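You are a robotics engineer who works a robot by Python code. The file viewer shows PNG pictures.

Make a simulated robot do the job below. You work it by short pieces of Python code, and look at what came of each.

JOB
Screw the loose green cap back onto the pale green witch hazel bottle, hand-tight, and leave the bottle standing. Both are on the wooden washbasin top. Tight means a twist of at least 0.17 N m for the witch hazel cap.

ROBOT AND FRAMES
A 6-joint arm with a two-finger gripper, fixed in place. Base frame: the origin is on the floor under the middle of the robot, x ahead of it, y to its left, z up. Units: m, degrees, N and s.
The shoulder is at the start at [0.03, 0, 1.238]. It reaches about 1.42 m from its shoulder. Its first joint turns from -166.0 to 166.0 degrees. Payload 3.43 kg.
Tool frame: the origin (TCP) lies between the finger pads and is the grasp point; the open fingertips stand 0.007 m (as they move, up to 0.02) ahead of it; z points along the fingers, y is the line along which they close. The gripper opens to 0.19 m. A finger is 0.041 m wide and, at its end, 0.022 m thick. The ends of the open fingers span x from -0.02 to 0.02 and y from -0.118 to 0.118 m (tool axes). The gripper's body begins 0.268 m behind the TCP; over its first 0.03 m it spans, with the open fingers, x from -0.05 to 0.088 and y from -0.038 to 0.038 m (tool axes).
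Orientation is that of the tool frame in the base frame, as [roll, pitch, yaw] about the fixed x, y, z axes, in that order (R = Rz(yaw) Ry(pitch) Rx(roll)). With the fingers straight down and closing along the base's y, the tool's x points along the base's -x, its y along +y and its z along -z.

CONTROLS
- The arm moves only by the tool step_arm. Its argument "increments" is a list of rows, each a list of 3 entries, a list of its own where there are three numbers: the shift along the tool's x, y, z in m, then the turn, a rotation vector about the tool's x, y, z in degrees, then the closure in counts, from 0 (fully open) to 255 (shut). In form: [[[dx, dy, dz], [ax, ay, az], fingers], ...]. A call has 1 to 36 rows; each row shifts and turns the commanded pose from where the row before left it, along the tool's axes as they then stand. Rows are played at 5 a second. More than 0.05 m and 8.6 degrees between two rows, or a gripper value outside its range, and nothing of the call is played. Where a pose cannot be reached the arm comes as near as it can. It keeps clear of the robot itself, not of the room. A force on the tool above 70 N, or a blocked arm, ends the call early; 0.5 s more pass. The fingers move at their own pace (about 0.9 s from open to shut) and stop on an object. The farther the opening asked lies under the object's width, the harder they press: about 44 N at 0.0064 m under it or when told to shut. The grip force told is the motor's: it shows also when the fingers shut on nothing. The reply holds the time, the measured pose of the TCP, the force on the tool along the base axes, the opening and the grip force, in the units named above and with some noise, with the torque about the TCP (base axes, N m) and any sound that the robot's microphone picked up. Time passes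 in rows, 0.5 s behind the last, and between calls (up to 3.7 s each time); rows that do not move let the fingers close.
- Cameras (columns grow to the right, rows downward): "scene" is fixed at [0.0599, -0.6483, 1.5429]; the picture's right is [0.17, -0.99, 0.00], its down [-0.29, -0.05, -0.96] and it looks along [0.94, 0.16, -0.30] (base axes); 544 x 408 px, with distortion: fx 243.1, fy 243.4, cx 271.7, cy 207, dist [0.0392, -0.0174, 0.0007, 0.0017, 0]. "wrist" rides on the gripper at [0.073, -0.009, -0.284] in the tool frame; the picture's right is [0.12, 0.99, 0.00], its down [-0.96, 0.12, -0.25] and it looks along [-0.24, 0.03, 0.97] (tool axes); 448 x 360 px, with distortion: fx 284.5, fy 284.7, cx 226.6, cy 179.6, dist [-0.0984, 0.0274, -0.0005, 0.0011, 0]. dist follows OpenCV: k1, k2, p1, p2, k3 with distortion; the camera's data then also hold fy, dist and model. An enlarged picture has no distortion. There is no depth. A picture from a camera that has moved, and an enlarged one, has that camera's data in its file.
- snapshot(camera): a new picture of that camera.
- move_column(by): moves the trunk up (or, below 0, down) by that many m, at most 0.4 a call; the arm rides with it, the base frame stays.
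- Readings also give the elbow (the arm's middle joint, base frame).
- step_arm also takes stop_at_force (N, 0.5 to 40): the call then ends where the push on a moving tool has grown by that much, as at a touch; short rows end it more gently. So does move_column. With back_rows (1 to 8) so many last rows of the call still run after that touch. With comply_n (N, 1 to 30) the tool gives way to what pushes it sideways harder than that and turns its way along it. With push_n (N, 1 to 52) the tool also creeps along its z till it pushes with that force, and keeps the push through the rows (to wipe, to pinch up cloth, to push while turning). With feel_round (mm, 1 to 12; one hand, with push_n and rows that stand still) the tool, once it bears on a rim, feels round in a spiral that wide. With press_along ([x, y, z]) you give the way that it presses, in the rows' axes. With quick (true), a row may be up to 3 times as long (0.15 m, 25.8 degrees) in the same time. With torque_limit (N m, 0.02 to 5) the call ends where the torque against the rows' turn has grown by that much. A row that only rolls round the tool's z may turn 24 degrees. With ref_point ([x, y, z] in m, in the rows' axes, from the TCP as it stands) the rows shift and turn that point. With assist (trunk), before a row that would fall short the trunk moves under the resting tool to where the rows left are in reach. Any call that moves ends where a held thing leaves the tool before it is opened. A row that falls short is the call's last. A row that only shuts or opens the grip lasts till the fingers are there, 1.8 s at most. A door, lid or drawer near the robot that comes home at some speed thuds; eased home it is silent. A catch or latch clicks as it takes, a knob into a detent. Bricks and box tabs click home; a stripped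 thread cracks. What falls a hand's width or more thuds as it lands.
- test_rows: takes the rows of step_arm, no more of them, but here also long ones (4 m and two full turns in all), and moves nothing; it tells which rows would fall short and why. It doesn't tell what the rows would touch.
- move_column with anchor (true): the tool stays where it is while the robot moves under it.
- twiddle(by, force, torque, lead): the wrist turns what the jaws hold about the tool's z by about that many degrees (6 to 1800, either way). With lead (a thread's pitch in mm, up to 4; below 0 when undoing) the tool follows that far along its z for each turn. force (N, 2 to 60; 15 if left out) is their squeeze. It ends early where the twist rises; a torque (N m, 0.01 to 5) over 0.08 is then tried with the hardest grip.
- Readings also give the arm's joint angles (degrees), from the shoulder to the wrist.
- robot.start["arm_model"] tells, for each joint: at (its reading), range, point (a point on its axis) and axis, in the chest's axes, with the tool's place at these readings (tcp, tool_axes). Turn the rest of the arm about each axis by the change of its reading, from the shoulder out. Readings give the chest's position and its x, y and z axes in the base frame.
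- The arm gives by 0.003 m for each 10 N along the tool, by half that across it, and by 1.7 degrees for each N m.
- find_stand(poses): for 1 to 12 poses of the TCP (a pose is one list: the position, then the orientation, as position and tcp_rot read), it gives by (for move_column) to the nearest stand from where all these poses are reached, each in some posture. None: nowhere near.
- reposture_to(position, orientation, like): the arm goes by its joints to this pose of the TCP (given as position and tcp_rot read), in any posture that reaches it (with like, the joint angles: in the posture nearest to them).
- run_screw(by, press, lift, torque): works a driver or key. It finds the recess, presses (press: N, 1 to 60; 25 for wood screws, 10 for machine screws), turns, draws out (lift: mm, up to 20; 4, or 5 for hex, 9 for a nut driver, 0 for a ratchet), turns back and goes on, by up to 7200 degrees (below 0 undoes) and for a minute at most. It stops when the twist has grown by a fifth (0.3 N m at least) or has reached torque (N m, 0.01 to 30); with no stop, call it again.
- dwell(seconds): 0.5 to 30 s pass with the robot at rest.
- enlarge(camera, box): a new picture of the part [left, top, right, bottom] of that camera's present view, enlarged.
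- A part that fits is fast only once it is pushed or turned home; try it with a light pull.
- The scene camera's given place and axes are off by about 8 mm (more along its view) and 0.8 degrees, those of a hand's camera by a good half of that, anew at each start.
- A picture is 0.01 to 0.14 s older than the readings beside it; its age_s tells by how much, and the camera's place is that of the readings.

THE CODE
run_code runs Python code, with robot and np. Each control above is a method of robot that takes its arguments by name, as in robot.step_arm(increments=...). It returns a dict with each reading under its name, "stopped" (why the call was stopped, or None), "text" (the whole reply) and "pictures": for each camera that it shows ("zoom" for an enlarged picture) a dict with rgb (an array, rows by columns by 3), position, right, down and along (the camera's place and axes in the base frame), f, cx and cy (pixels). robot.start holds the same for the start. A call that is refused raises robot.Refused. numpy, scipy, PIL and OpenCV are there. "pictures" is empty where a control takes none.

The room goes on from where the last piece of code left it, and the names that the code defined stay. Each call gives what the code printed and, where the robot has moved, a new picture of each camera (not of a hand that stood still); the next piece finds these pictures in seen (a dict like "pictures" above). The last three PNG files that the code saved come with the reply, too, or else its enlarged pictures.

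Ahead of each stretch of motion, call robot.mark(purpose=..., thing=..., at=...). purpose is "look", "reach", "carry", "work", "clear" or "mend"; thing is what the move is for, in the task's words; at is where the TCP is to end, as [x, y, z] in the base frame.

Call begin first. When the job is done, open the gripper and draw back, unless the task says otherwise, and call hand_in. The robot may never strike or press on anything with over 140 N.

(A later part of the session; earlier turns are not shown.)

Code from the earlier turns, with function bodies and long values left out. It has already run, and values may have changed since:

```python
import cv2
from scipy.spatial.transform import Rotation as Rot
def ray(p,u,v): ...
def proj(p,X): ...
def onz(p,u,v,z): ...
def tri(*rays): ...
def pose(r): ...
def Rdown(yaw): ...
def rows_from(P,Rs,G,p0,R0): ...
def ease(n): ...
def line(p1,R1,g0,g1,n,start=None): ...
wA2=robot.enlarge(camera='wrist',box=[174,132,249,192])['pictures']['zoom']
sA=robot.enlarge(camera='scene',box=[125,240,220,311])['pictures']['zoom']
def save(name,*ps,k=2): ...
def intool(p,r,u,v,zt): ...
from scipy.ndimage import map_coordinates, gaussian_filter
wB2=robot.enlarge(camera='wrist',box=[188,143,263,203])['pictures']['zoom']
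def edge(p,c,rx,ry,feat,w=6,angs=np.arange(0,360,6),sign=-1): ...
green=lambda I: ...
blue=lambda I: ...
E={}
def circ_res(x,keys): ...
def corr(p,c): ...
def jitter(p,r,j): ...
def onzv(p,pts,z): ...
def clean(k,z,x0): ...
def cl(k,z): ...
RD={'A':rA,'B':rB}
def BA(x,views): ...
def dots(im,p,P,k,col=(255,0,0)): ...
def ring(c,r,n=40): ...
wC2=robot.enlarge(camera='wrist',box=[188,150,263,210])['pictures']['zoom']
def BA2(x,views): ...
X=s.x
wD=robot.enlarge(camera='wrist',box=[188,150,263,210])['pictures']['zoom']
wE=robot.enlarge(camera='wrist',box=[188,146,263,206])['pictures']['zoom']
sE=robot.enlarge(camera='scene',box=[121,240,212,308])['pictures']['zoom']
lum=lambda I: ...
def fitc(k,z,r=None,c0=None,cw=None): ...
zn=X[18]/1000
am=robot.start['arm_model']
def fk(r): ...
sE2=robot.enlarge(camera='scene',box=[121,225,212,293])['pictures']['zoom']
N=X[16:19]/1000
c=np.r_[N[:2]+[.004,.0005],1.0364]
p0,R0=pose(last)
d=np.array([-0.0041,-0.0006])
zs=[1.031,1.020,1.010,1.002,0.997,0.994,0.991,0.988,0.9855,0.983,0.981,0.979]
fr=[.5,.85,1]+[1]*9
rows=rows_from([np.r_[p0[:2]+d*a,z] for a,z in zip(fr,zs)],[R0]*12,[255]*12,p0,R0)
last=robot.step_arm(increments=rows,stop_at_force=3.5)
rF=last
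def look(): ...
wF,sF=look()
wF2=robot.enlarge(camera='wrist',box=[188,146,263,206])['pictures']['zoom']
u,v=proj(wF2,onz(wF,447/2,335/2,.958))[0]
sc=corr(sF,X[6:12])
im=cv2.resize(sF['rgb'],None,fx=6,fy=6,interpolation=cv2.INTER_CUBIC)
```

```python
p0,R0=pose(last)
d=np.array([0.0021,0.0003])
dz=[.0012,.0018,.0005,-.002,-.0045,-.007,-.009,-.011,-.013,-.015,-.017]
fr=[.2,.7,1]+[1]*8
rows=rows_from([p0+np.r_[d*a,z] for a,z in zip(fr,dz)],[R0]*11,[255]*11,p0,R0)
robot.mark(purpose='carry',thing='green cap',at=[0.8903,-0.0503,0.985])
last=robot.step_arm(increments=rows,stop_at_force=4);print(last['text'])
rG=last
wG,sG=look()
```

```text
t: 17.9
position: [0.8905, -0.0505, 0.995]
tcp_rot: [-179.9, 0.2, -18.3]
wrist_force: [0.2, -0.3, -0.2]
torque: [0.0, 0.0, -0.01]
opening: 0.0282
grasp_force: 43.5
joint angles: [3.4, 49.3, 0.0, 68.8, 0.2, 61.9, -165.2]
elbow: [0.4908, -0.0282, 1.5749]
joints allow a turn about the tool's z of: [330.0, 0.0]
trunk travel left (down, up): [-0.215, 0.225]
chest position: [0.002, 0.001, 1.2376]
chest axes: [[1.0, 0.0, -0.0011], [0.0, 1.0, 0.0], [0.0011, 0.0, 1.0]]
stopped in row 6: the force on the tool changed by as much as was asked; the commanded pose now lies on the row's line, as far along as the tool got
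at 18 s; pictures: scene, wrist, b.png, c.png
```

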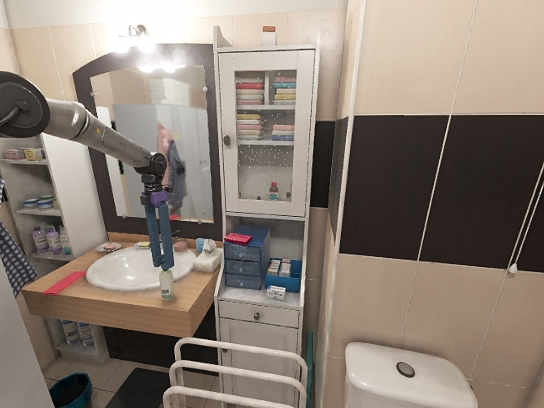

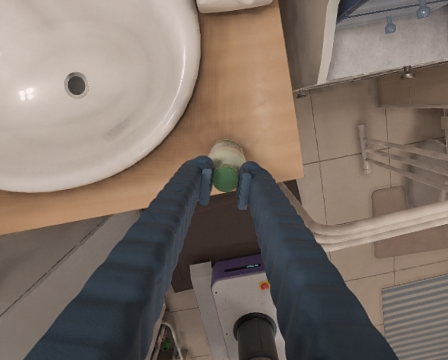

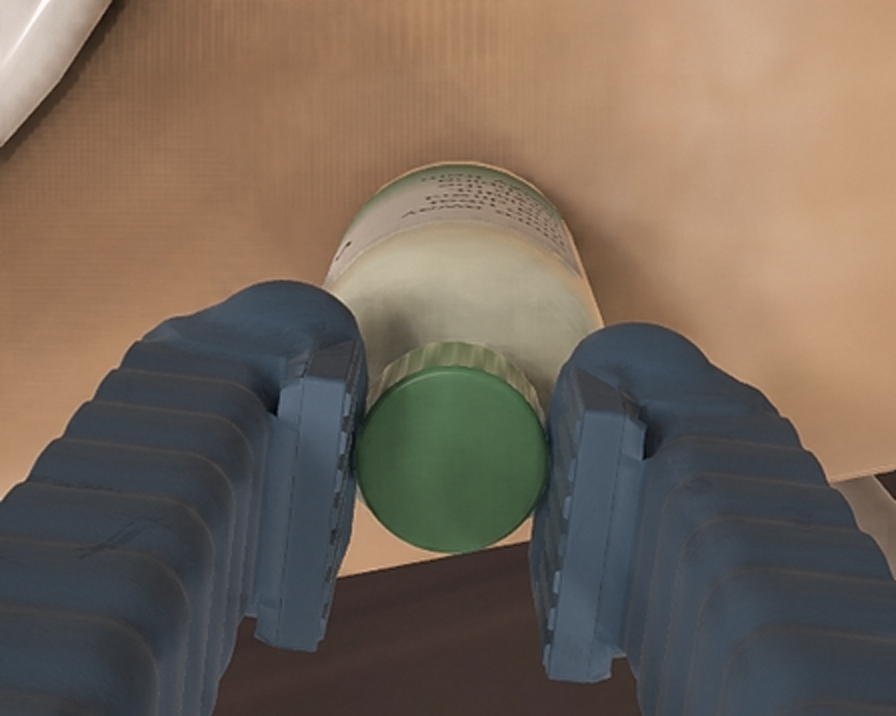

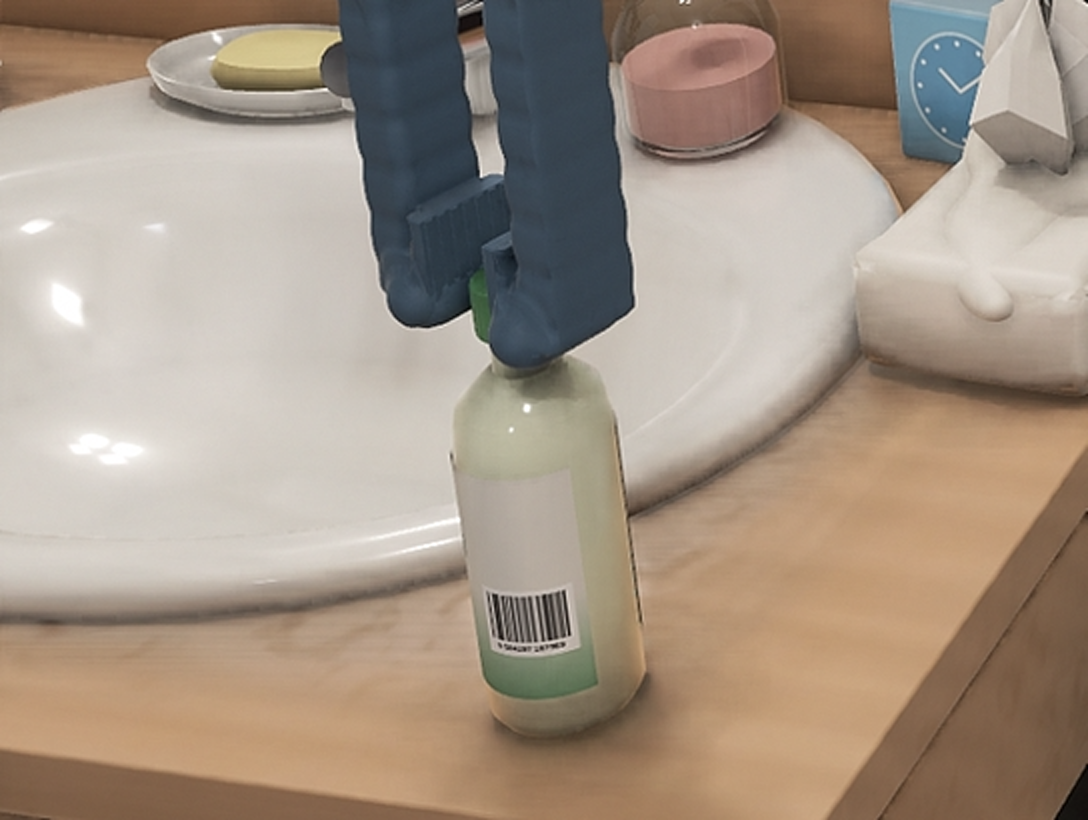

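```python
wG2=robot.enlarge(camera='wrist',box=[188,146,263,206])['pictures']['zoom']
def shift(a,b,box,m=25):
    l,t,r,bt=box;A=cv2.cvtColor(a['rgb'],cv2.COLOR_RGB2GRAY);B=cv2.cvtColor(b['rgb'],cv2.COLOR_RGB2GRAY)
    T=cv2.resize(A[t:bt,l:r],None,fx=5,fy=5,interpolation=cv2.INTER_CUBIC);I=cv2.resize(B[t-m:bt+m,l-m:r+m],None,fx=5,fy=5,interpolation=cv2.INTER_CUBIC)
    _,q,_,loc=cv2.minMaxLoc(cv2.matchTemplate(I,T,cv2.TM_CCOEFF_NORMED));return np.array(loc)/5-m,round(q,3)
s_,q=shift(wF,wG,(195,84,275,120));print(s_,q)
print('hand moved',1000*(onz(wF,235,100,.9)-onz(wF,235+s_[0],100+s_[1],.9)))
print('scene fingers',shift(sF,sG,(195,90,310,160)),'bottle',shift(sE,sG,(225,200,310,330)), 'E->F',shift(sE,sF,(190,30,300,95),m=29))
print(fk(rG))
save('a.png',wF2,wG2)
save('b.png',sE['rgb'][110:230,200:320],sF['rgb'][110:230,200:320],sG['rgb'][110:230,200:320],k=5)
```

```text
[3.6 7.2] 0.953
hand moved [2.7997 0.7555 0.    ]
scene fingers (array([ 1.4, -2.2]), 0.959) bottle (array([0., 0.]), 0.98) E->F (array([-26.6, -13.6]), 0.247)
(array([ 0.8916, -0.0488,  0.9985]), array([-179.8469,    0.0683,  -18.2941]))
at 18 s; pictures: a.png, b.png
```

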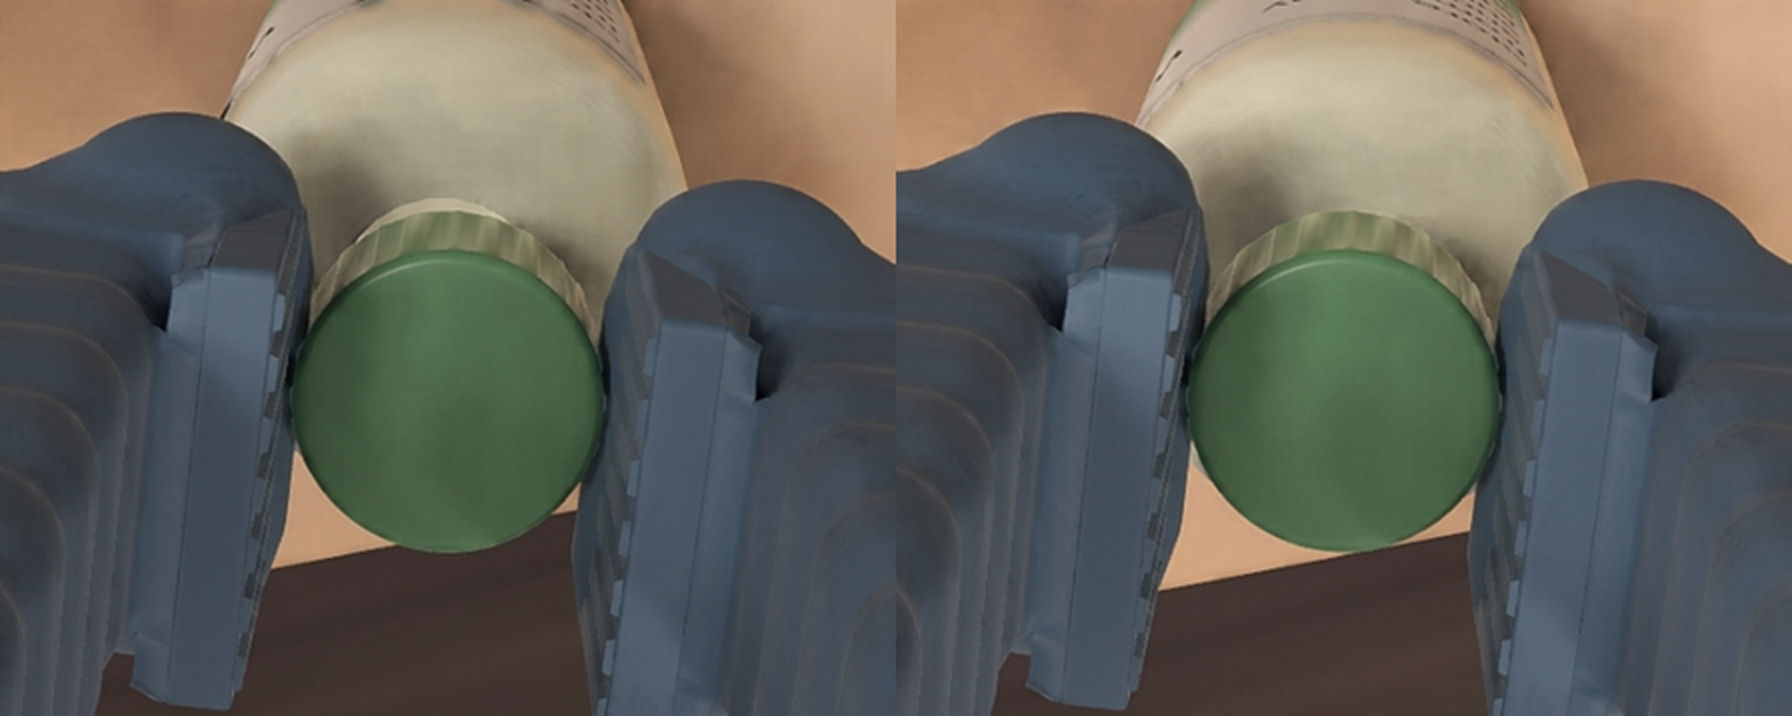

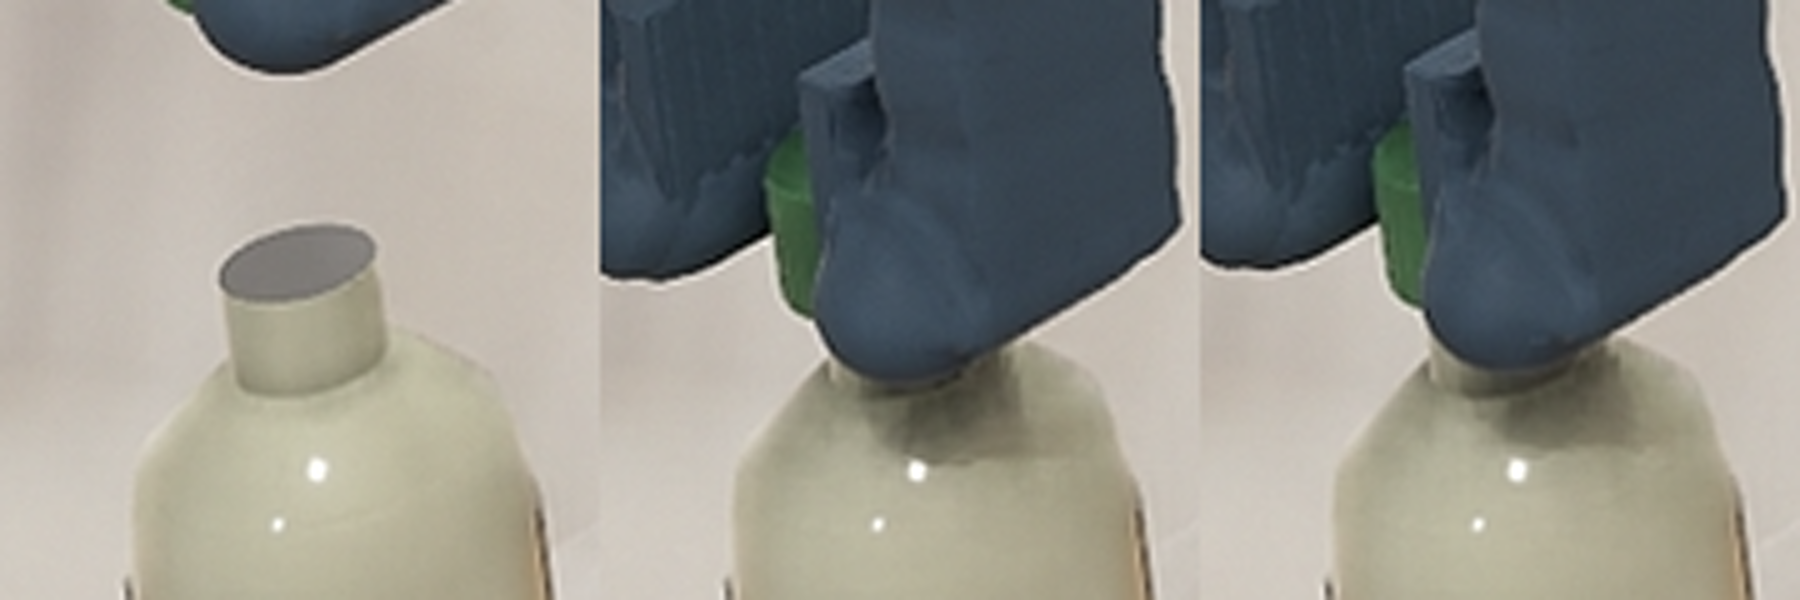

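```python
def offset():
    w=robot.enlarge(camera='wrist',box=[165,118,285,214])['pictures']['zoom']
    s_,q=shift(wF,w,(195,84,275,120))
    return (1000*(onz(wF,235,100,.905)-onz(wF,235+s_[0],100+s_[1],.905)))[:2]-[2.1,0.27],q
o,q=offset();print(o,q)
p0,R0=pose(last)
robot.mark(purpose='carry',thing='green cap',at=[0.8898,-0.0509,0.985])
last=robot.step_arm(increments=[[R0.inv().apply(np.r_[-o/1000,0]).tolist(),[0,0,0],255]]);print(last['text'])
print(offset())
wH,sH=look();print(shift(sF,sH,(195,90,310,160)),shift(sE,sH,(225,200,310,330)))
```

```text
[0.6627 0.4755] 0.953
t: 18.3
position: [0.8923, -0.0518, 0.9953]
tcp_rot: [-179.8, 0.2, -18.3]
wrist_force: [-0.4, 0.2, 0.1]
torque: [0.03, 0.0, 0.02]
opening: 0.0282
grasp_force: 43.9
joint angles: [3.5, 49.3, 0.0, 68.7, 0.2, 62.0, -165.3]
elbow: [0.4906, -0.0266, 1.5731]
joints allow a turn about the tool's z of: [330.0, 0.0]
trunk travel left (down, up): [-0.215, 0.225]
chest position: [0.002, 0.0009, 1.2376]
chest axes: [[1.0, 0.0, -0.0012], [0.0, 1.0, 0.0001], [0.0012, -0.0001, 1.0]]
(array([ 0.9536, -0.5976]), 0.934)
(array([ 3. , -2.4]), 0.963) (array([0., 0.]), 0.981)
at 18 s; pictures: scene, wrist, b.png, c.png
```

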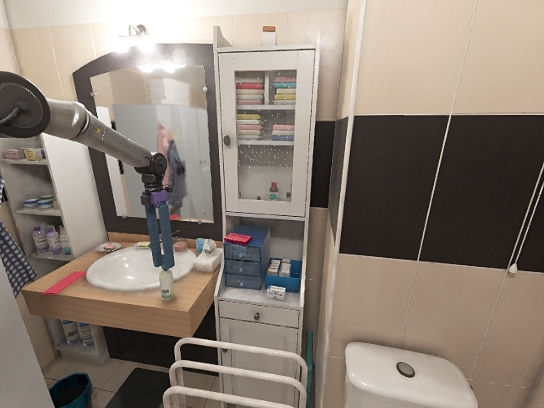

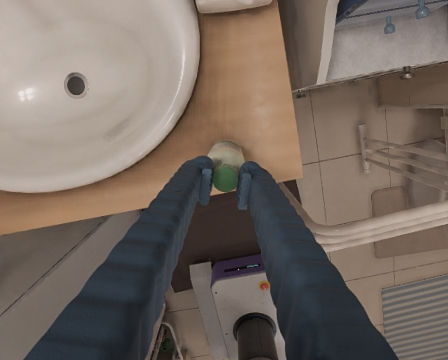

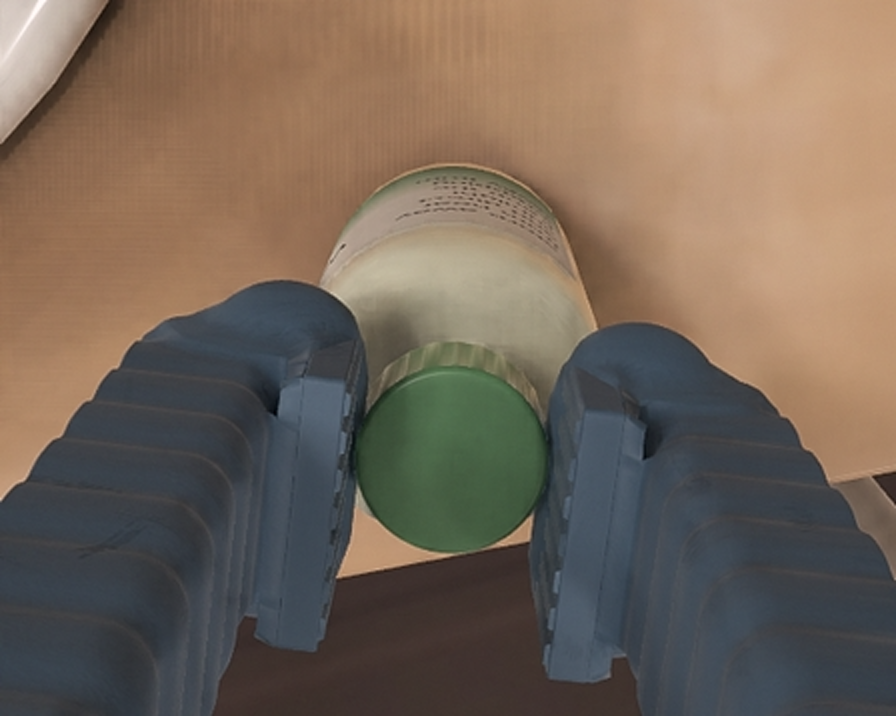

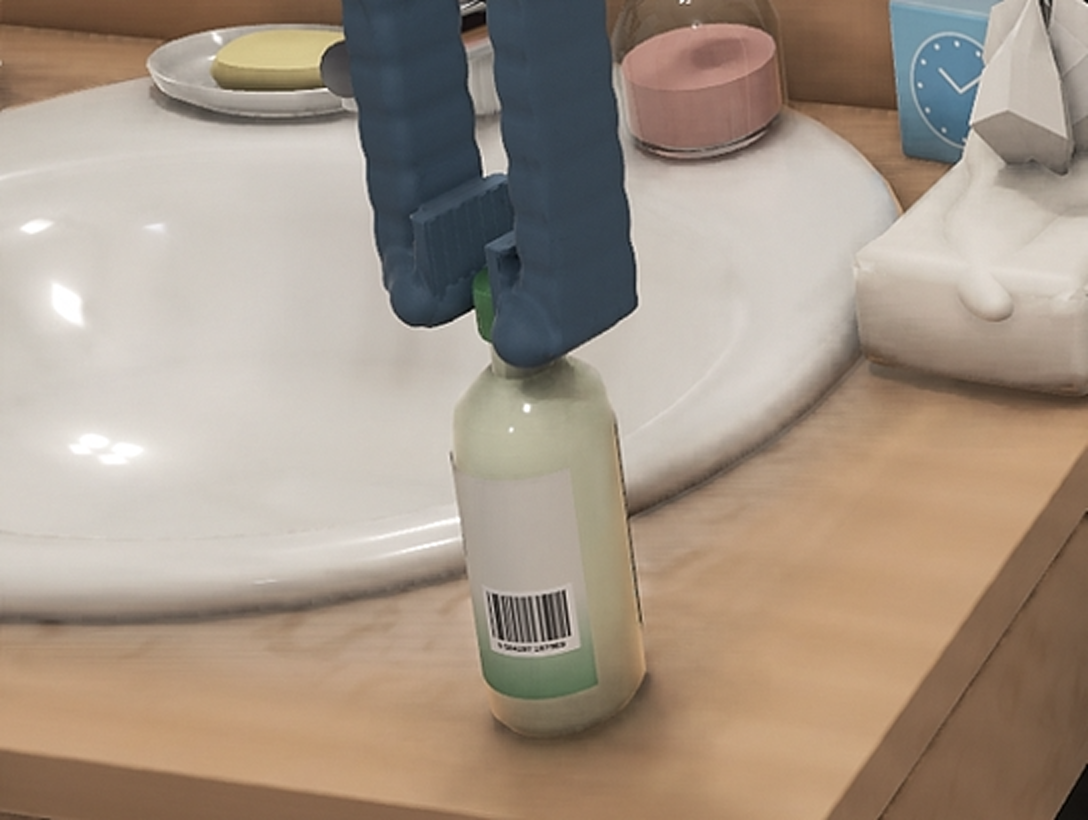

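```python
Z=[[0,0,0],[0,0,0],255]
robot.mark(purpose='work',thing='green cap',at=[0.890,-0.051,0.985])
last=robot.step_arm(increments=[Z]*3,push_n=6,feel_round=3);print(last['text'])
rI=last
print(offset())
wI,sI=look();print(shift(sF,sI,(195,90,310,160)),shift(sE,sI,(225,200,310,330)))
```

```text
t: 35.4
position: [0.8898, -0.0531, 0.996]
tcp_rot: [-179.6, -0.1, -19.2]
wrist_force: [1.3, -0.5, 5.6]
mean force: [-0.09, 0.08, 6.0]
torque: [0.06, -0.08, 0.0]
opening: 0.0282
grasp_force: 43.3
joint angles: [3.7, 48.9, 0.0, 69.7, 0.5, 61.1, -164.7]
elbow: [0.4894, -0.0288, 1.5774]
joints allow a turn about the tool's z of: [330.0, 0.0]
the tool went since the first touch: [-0.0019, -0.0007, 0.0001]
trunk travel left (down, up): [-0.215, 0.225]
chest position: [0.0017, 0.0009, 1.2376]
chest axes: [[1.0, 0.0, -0.0009], [0.0, 1.0, 0.0], [0.0009, 0.0, 1.0]]
(array([ 0.5338, -0.8751]), 0.884)
(array([ 2.4, -0.2]), 0.921) (array([-2.4,  0.8]), 0.904)
at 35 s; pictures: scene, wrist, b.png, c.png
```

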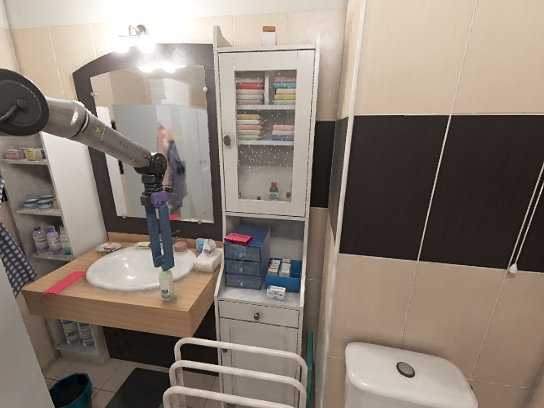

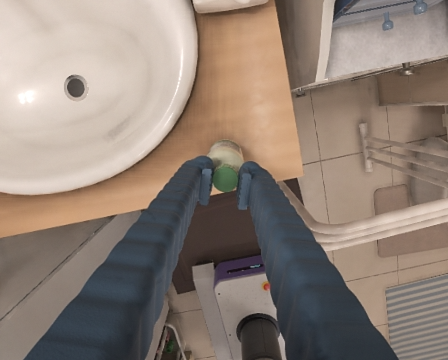

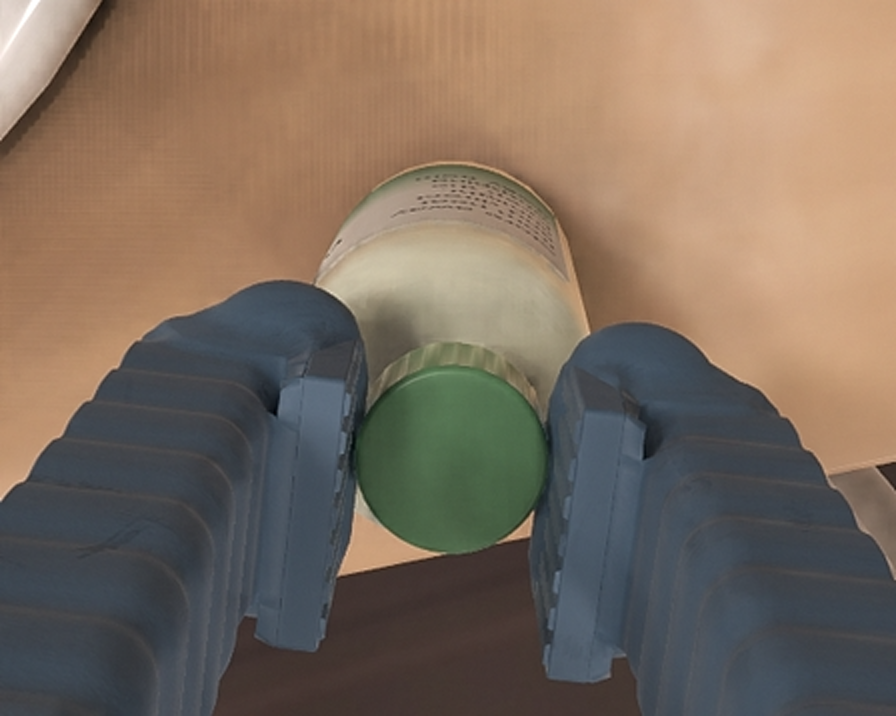

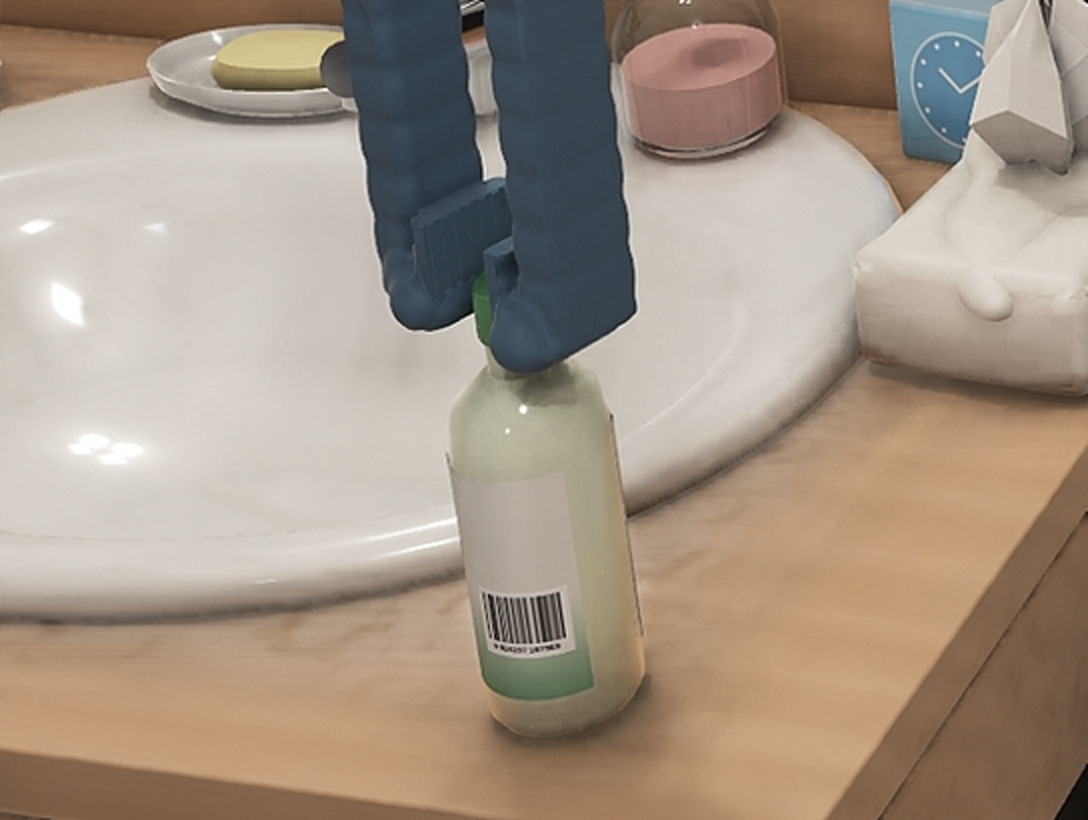

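```python
def avg(cam,box,n=4):
    ps=[robot.enlarge(camera=cam,box=box)['pictures']['zoom'] for i in range(n)]
    p=dict(ps[0]);p['rgb']=np.mean([q['rgb'] for q in ps],0).round().astype(np.uint8);return p
sI2=avg('scene',[148,252,180,276],2)
wI2=avg('wrist',[188,133,263,193],2)
save('a.png',sI2);save('b.png',wI2)
save('c.png',sE['rgb'][110:230,200:320],sH['rgb'][110:230,200:320],sI['rgb'][110:230,200:320],k=5)
print(sI2['f'],sI['f'])
for nm,w in (('G',wG),('H',wH),('I',wI)):print(nm,shift(wF,w,(190,168,265,270),m=6))
```

```text
3845.2 1471.0
G (array([0., 0.]), 0.845)
H (array([0., 0.]), 0.84)
I (array([0., 0.]), 0.847)
at 35 s; pictures: a.png, b.png, c.png
```

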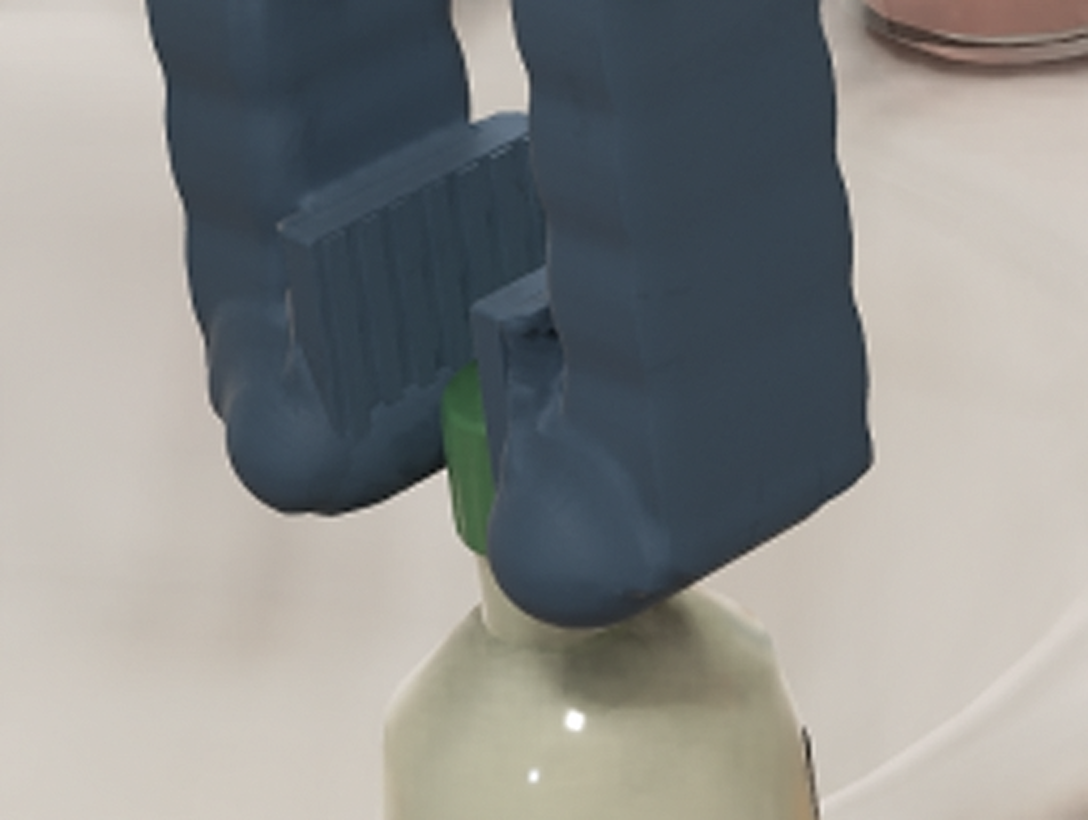

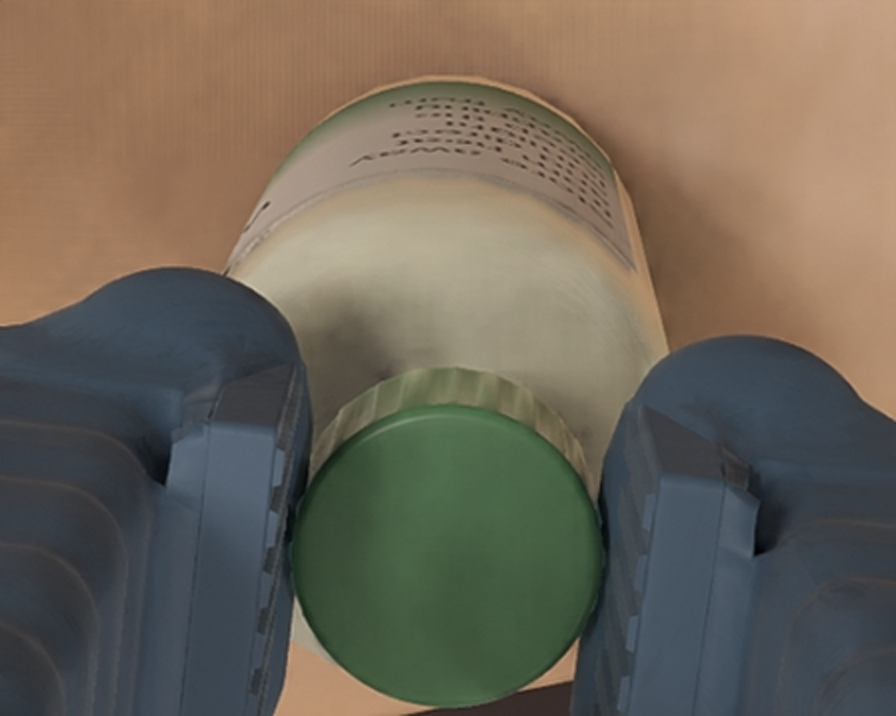

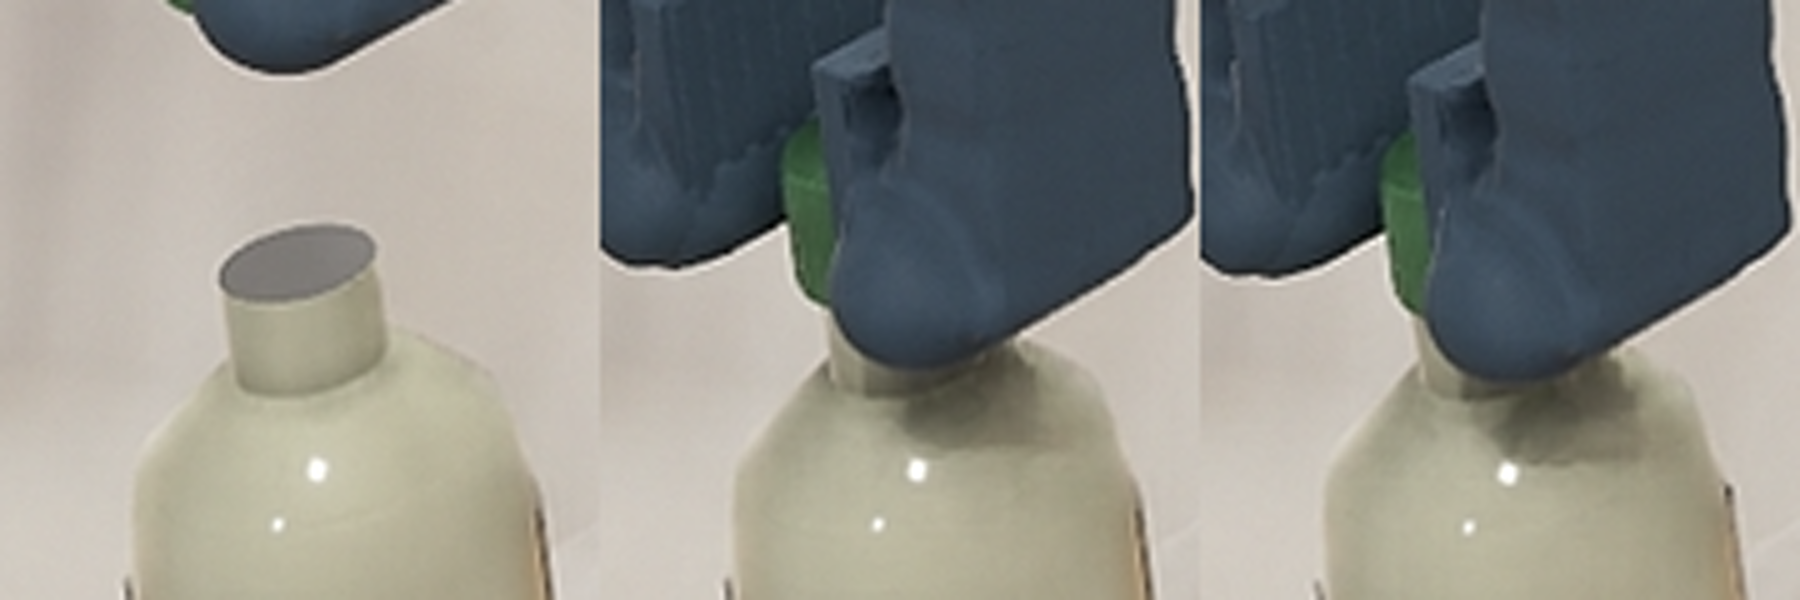

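```python
def ex(p,y0,y1,x0,x1):
    I=p['rgb'].astype(float);out=[]
    for y in range(y0,y1):
        t=np.arange(x0,x1,.05);g=sum(np.gradient(map_coordinates(gaussian_filter(I[...,c],.7),[0*t+y,t],order=3))**2 for c in range(3));out.append(t[np.argmax(g)])
    return round(np.mean(out),2)
for nm,a in (('shoulder L',(208,222,220,232)),('shoulder R',(192,205,297,310)),('low L',(320,340,233,244)),('base L',(350,358,240,250)),('base R',(322,332,318,327))):
    print(nm,[ex(p,*a) for p in(sE,sF,sH,sI)])
save('a.png',sH['rgb'][170:380,210:340],sI['rgb'][170:380,210:340],k=5)
save('b.png',wF['rgb'][65:200,145:315],wI['rgb'][65:200,145:315],k=5)
```

```text
shoulder L [np.float64(226.33), np.float64(226.36), np.float64(226.36), np.float64(224.53)]
shoulder R [np.float64(303.3), np.float64(303.28), np.float64(303.32), np.float64(301.1)]
low L [np.float64(239.87), np.float64(239.87), np.float64(239.88), np.float64(239.2)]
base L [np.float64(246.26), np.float64(246.36), np.float64(246.39), np.float64(246.37)]
base R [np.float64(321.43), np.float64(321.44), np.float64(321.45), np.float64(321.12)]
at 35 s; pictures: a.png, b.png
```

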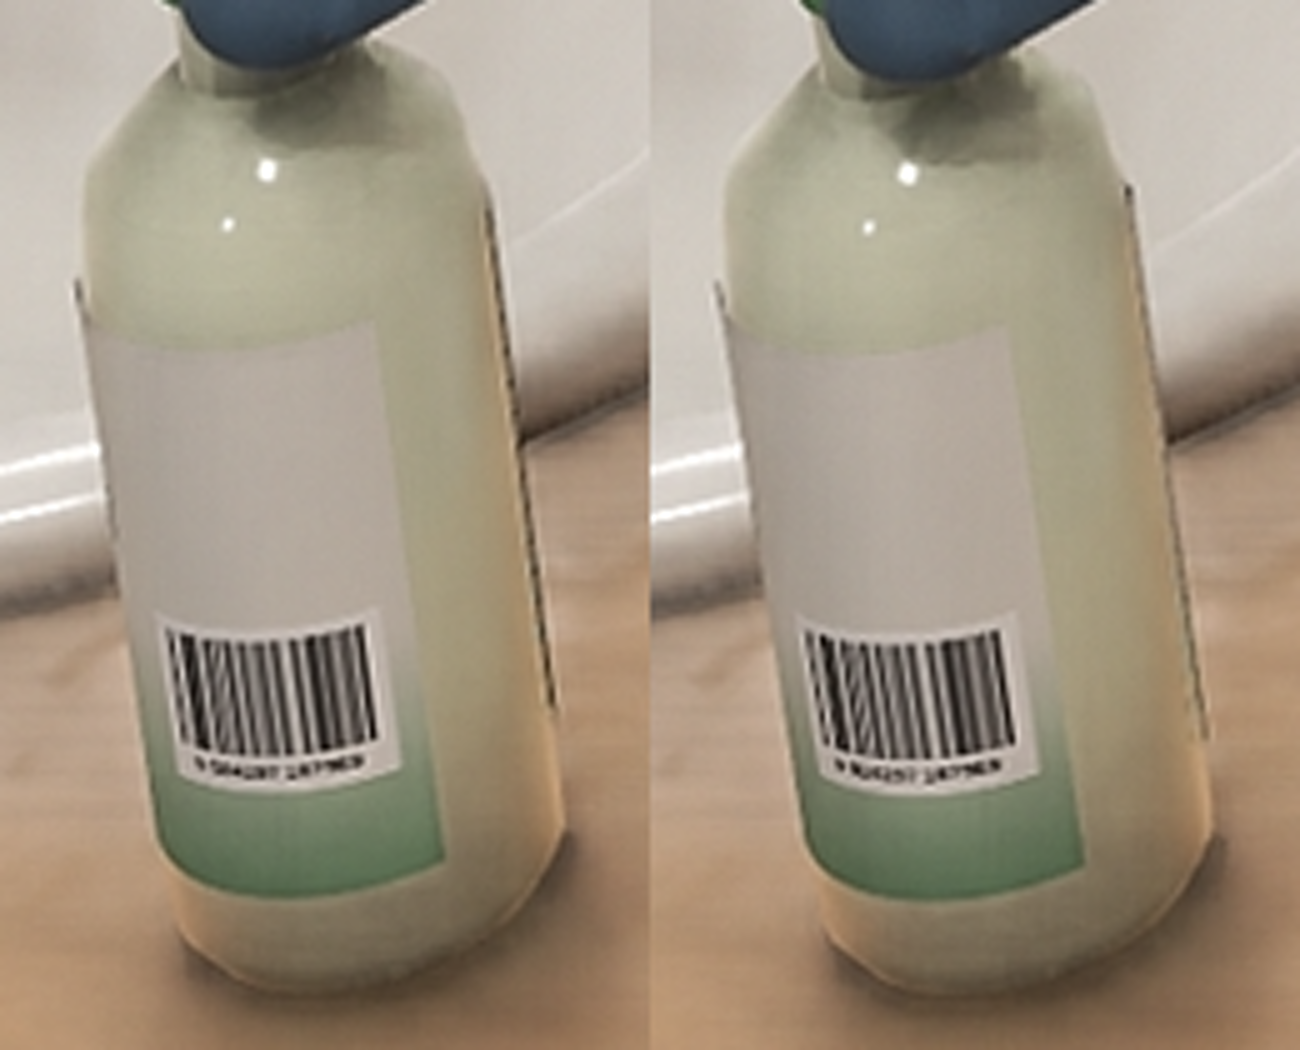

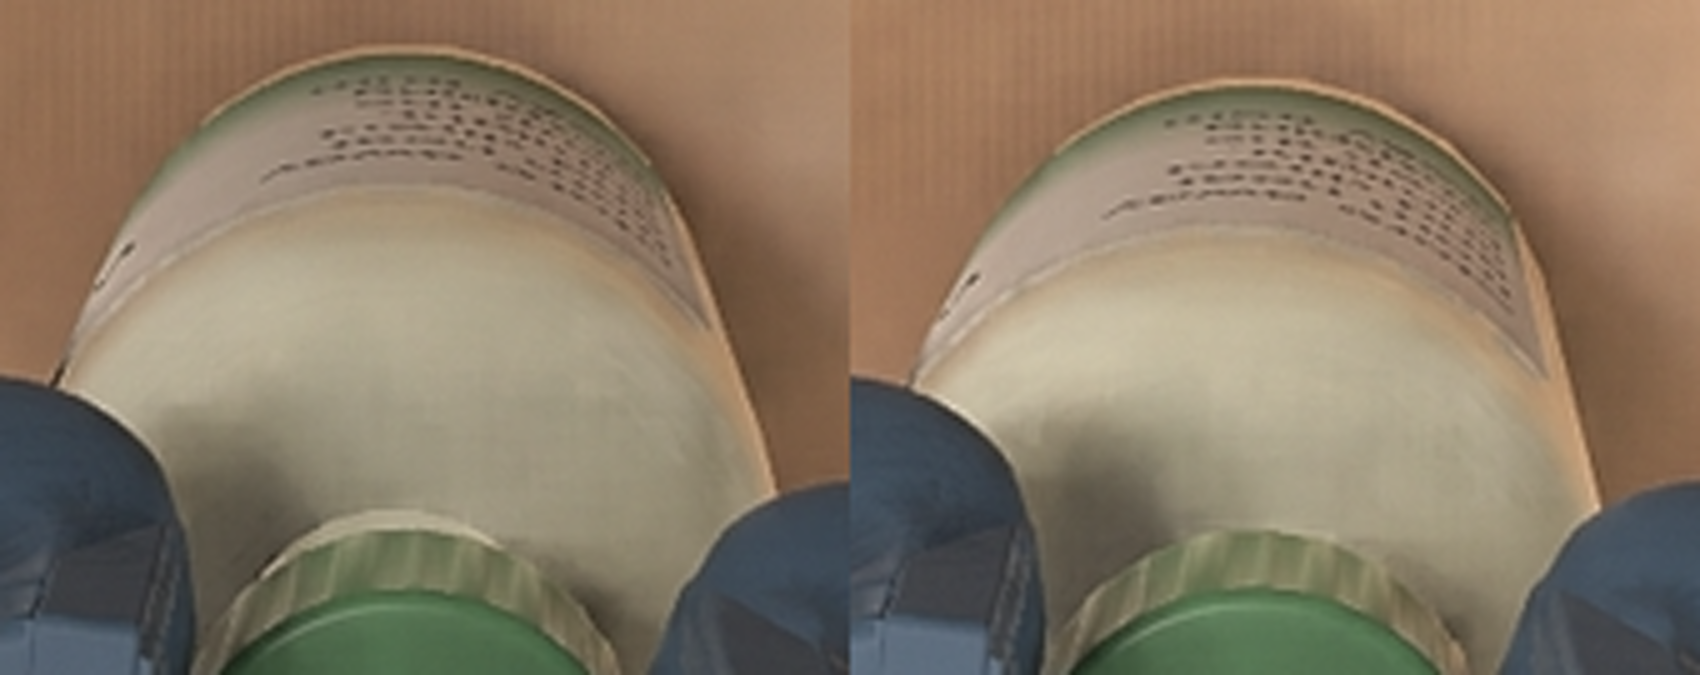

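```python
def sil(p,c,r,zs,side,w=3.5,f=None):
    # lateral place (mm, + = right) of an upright cylinder's outline, relative to axis c
    q=corr(p,X[6:12]);v=np.array(c[:2])-q['position'][:2];v/=np.linalg.norm(v);l=np.array([v[1],-v[0]])
    I=gaussian_filter((f or lum)(p['rgb'].astype(float)),.5);t=np.arange(-w,w,.02)+side*r
    prof=np.mean([map_coordinates(I,proj(q,np.c_[c[0]+l[0]*t/1000,c[1]+l[1]*t/1000,0*t+z])[:,::-1].T,order=3) for z in zs],0)
    return round(t[np.argmax(abs(np.gradient(prof)))],2)
yel=lambda I:I[...,1]-I[...,2]
zz=np.linspace(.961,.970,10)
print('neck E',[ (sil(sE,N,10.6,zz,-1,2,f),sil(sE,N,10.6,zz,1,2,f)) for f in (lum,yel)],'H',sil(sH,N,10.6,zz[:5],-1,2),'I',sil(sI,N,12,zz[:5],-1,2))
zz=np.linspace(.922,.932,10);print('body',sil(sE,N,25,zz,-1,2),sil(sE,N,25,zz,1,2))
C0=X[12:15]/1000;zz=np.linspace(.823,.833,10)
print('cap on top',[(sil(sA,C0,14.1,zz,-1,2,f),sil(sA,C0,14.1,zz,1,2,f)) for f in (lum,green)])
print('E',sil(sE,N,12.5,np.linspace(1.021,1.024,6),-1,2.5))
for nm,p in zip('FGHI',(sF,sG,sH,sI)):print(nm,sil(p,N,14.5,np.linspace(.975,.978,6),-1,2.5))
```

```text
neck E [(np.float64(-10.82), np.float64(9.34)), (np.float64(-11.08), np.float64(9.26))] H -10.86 I -10.32
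body -26.7 26.76
cap on top [(np.float64(-14.66), np.float64(13.42)), (np.float64(-14.8), np.float64(13.32))]
E -13.3
F -15.96
G -14.94
H -13.86
I -14.36
at 35 s; pictures: none, as the robot has not moved
```

```python
p0,R0=pose(last)
robot.mark(purpose='mend',thing='green cap',at=[0.890,-0.051,0.997])
dR=(R0.inv()*Rot.from_euler('xyz',[-179.95,0,-19.2],degrees=True)).as_rotvec(degrees=True)*0.7;dR[2]=0;print(dR)
last=robot.step_arm(increments=[[[0,0,-0.002],[0,0,0],255],[[0,0,-0.001],dR.tolist(),255],Z,Z]);print(last['text'])
wJ,sJ=look()
def lat(s):
    return 'cap',sil(s,N,14.5,np.linspace(.976,.979,6),-1,3)+14.85,'shoulder px',ex(s,208,222,220,232)-226.35,'fingers',shift(sF,s,(195,90,310,160))
print(lat(sJ),offset())
```

```text
[-0.245 -0.07   0.   ]
t: 36.5
position: [0.888, -0.0527, 0.9968]
tcp_rot: [179.9, 0.2, -18.0]
wrist_force: [1.0, -0.1, 0.2]
mean force: [0.86, -0.55, 0.76]
torque: [-0.02, 0.01, 0.03]
opening: 0.0282
grasp_force: 43.6
joint angles: [3.3, 49.0, 0.0, 69.2, -0.2, 61.8, -165.4]
elbow: [0.4861, -0.0286, 1.577]
joints allow a turn about the tool's z of: [330.0, 0.0]
trunk travel left (down, up): [-0.215, 0.225]
chest position: [0.002, 0.001, 1.2376]
chest axes: [[1.0, 0.0, -0.0012], [0.0, 1.0, 0.0], [0.0012, 0.0, 1.0]]
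('cap', np.float64(-0.6899999999999995), 'shoulder px', np.float64(-2.219999999999999), 'fingers', (array([ 0.8, -0.2]), 0.963)) (array([-0.4844, -0.5243]), 0.873)
at 37 s; pictures: scene, wrist, b.png, c.png
```

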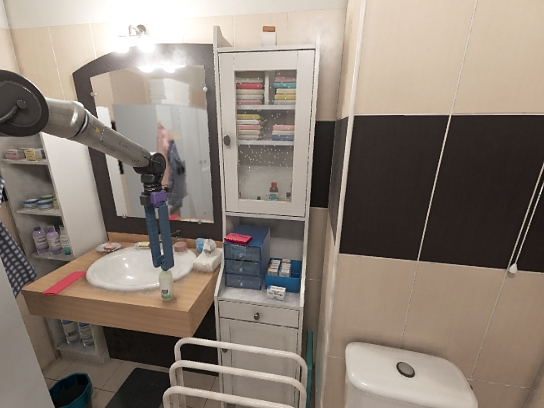

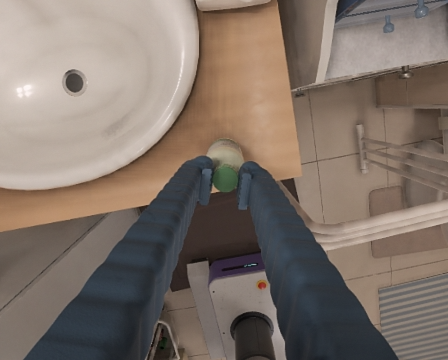

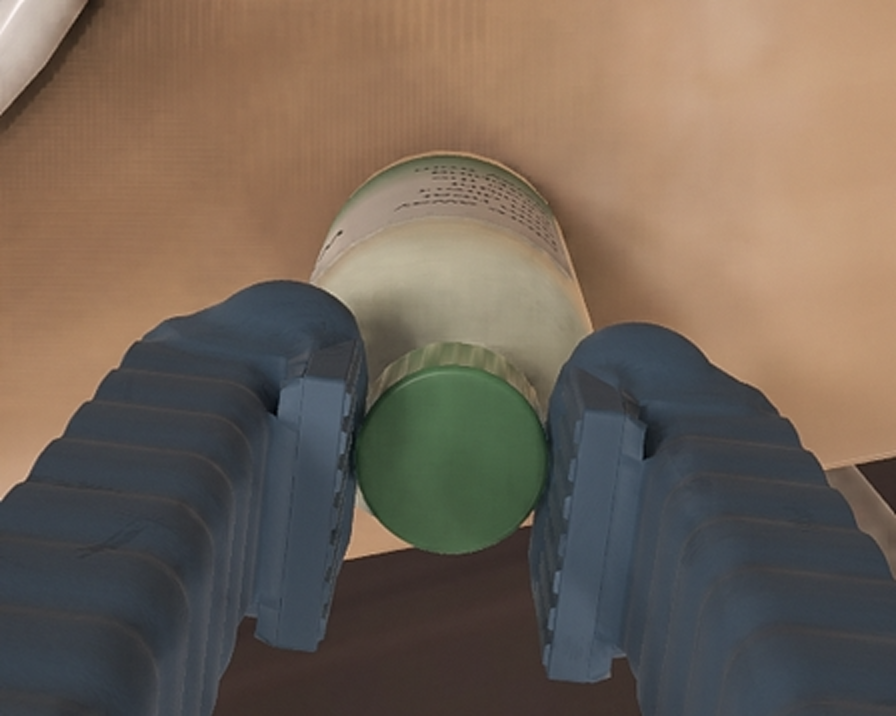

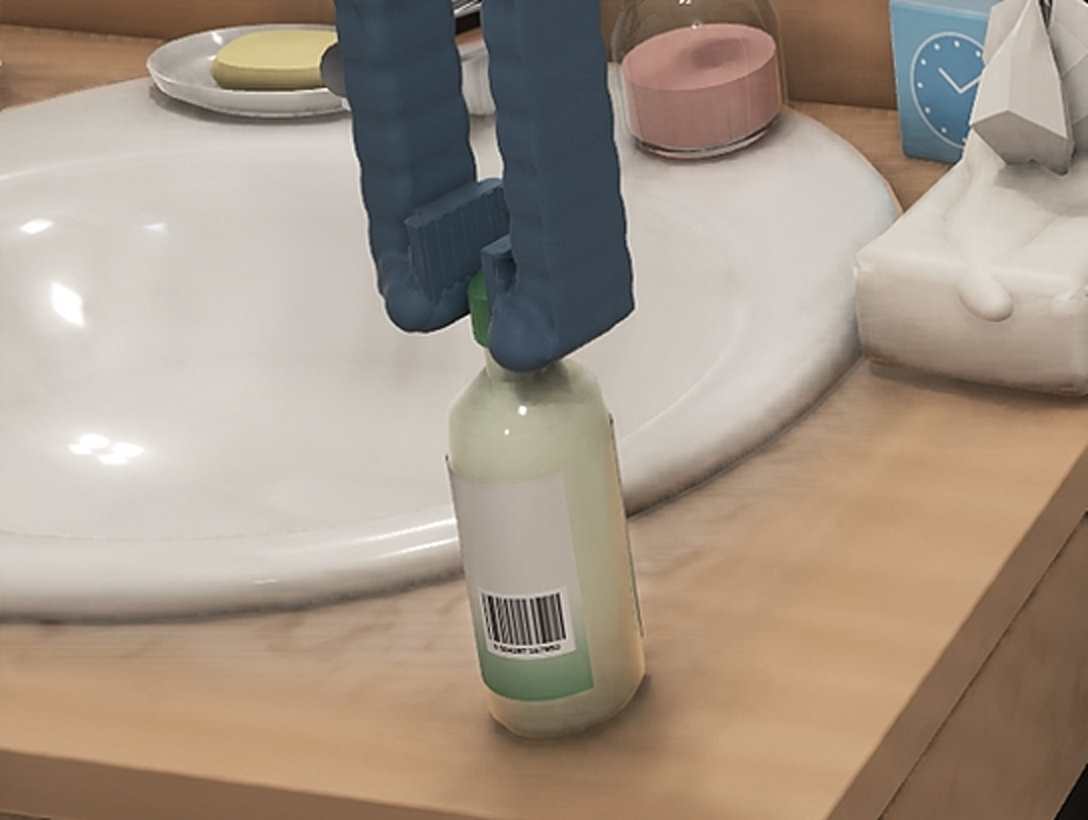

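```python
p0,R0=pose(last)
robot.mark(purpose='mend',thing='green cap',at=[0.890,-0.051,0.998])
def nudge(d,nz=2,**k):
    global last
    p0,R0=pose(last)
    last=robot.step_arm(increments=[[R0.inv().apply(np.array(d)/1000).tolist(),[0,0,0],255]]+[Z]*nz,**k)
    print(last['t'],last['position'],last['tcp_rot'],last.get('mean force'),last['torque'],last['stopped'])
nudge([1.6,0.8,2.0])
wK,sK=look();print(lat(sK),offset())
```

```text
37.2 [0.8911, -0.0523, 0.9972] [179.9, 0.2, -18.0] [0.05, 0.02, -0.2] [-0.03, 0.0, 0.05] None
('cap', np.float64(0.6099999999999994), 'shoulder px', np.float64(-0.37999999999999545), 'fingers', (array([ 2.2, -4.4]), 0.951)) (array([-0.1658, -1.458 ]), 0.895)
at 37 s; pictures: scene, wrist, b.png, c.png
```

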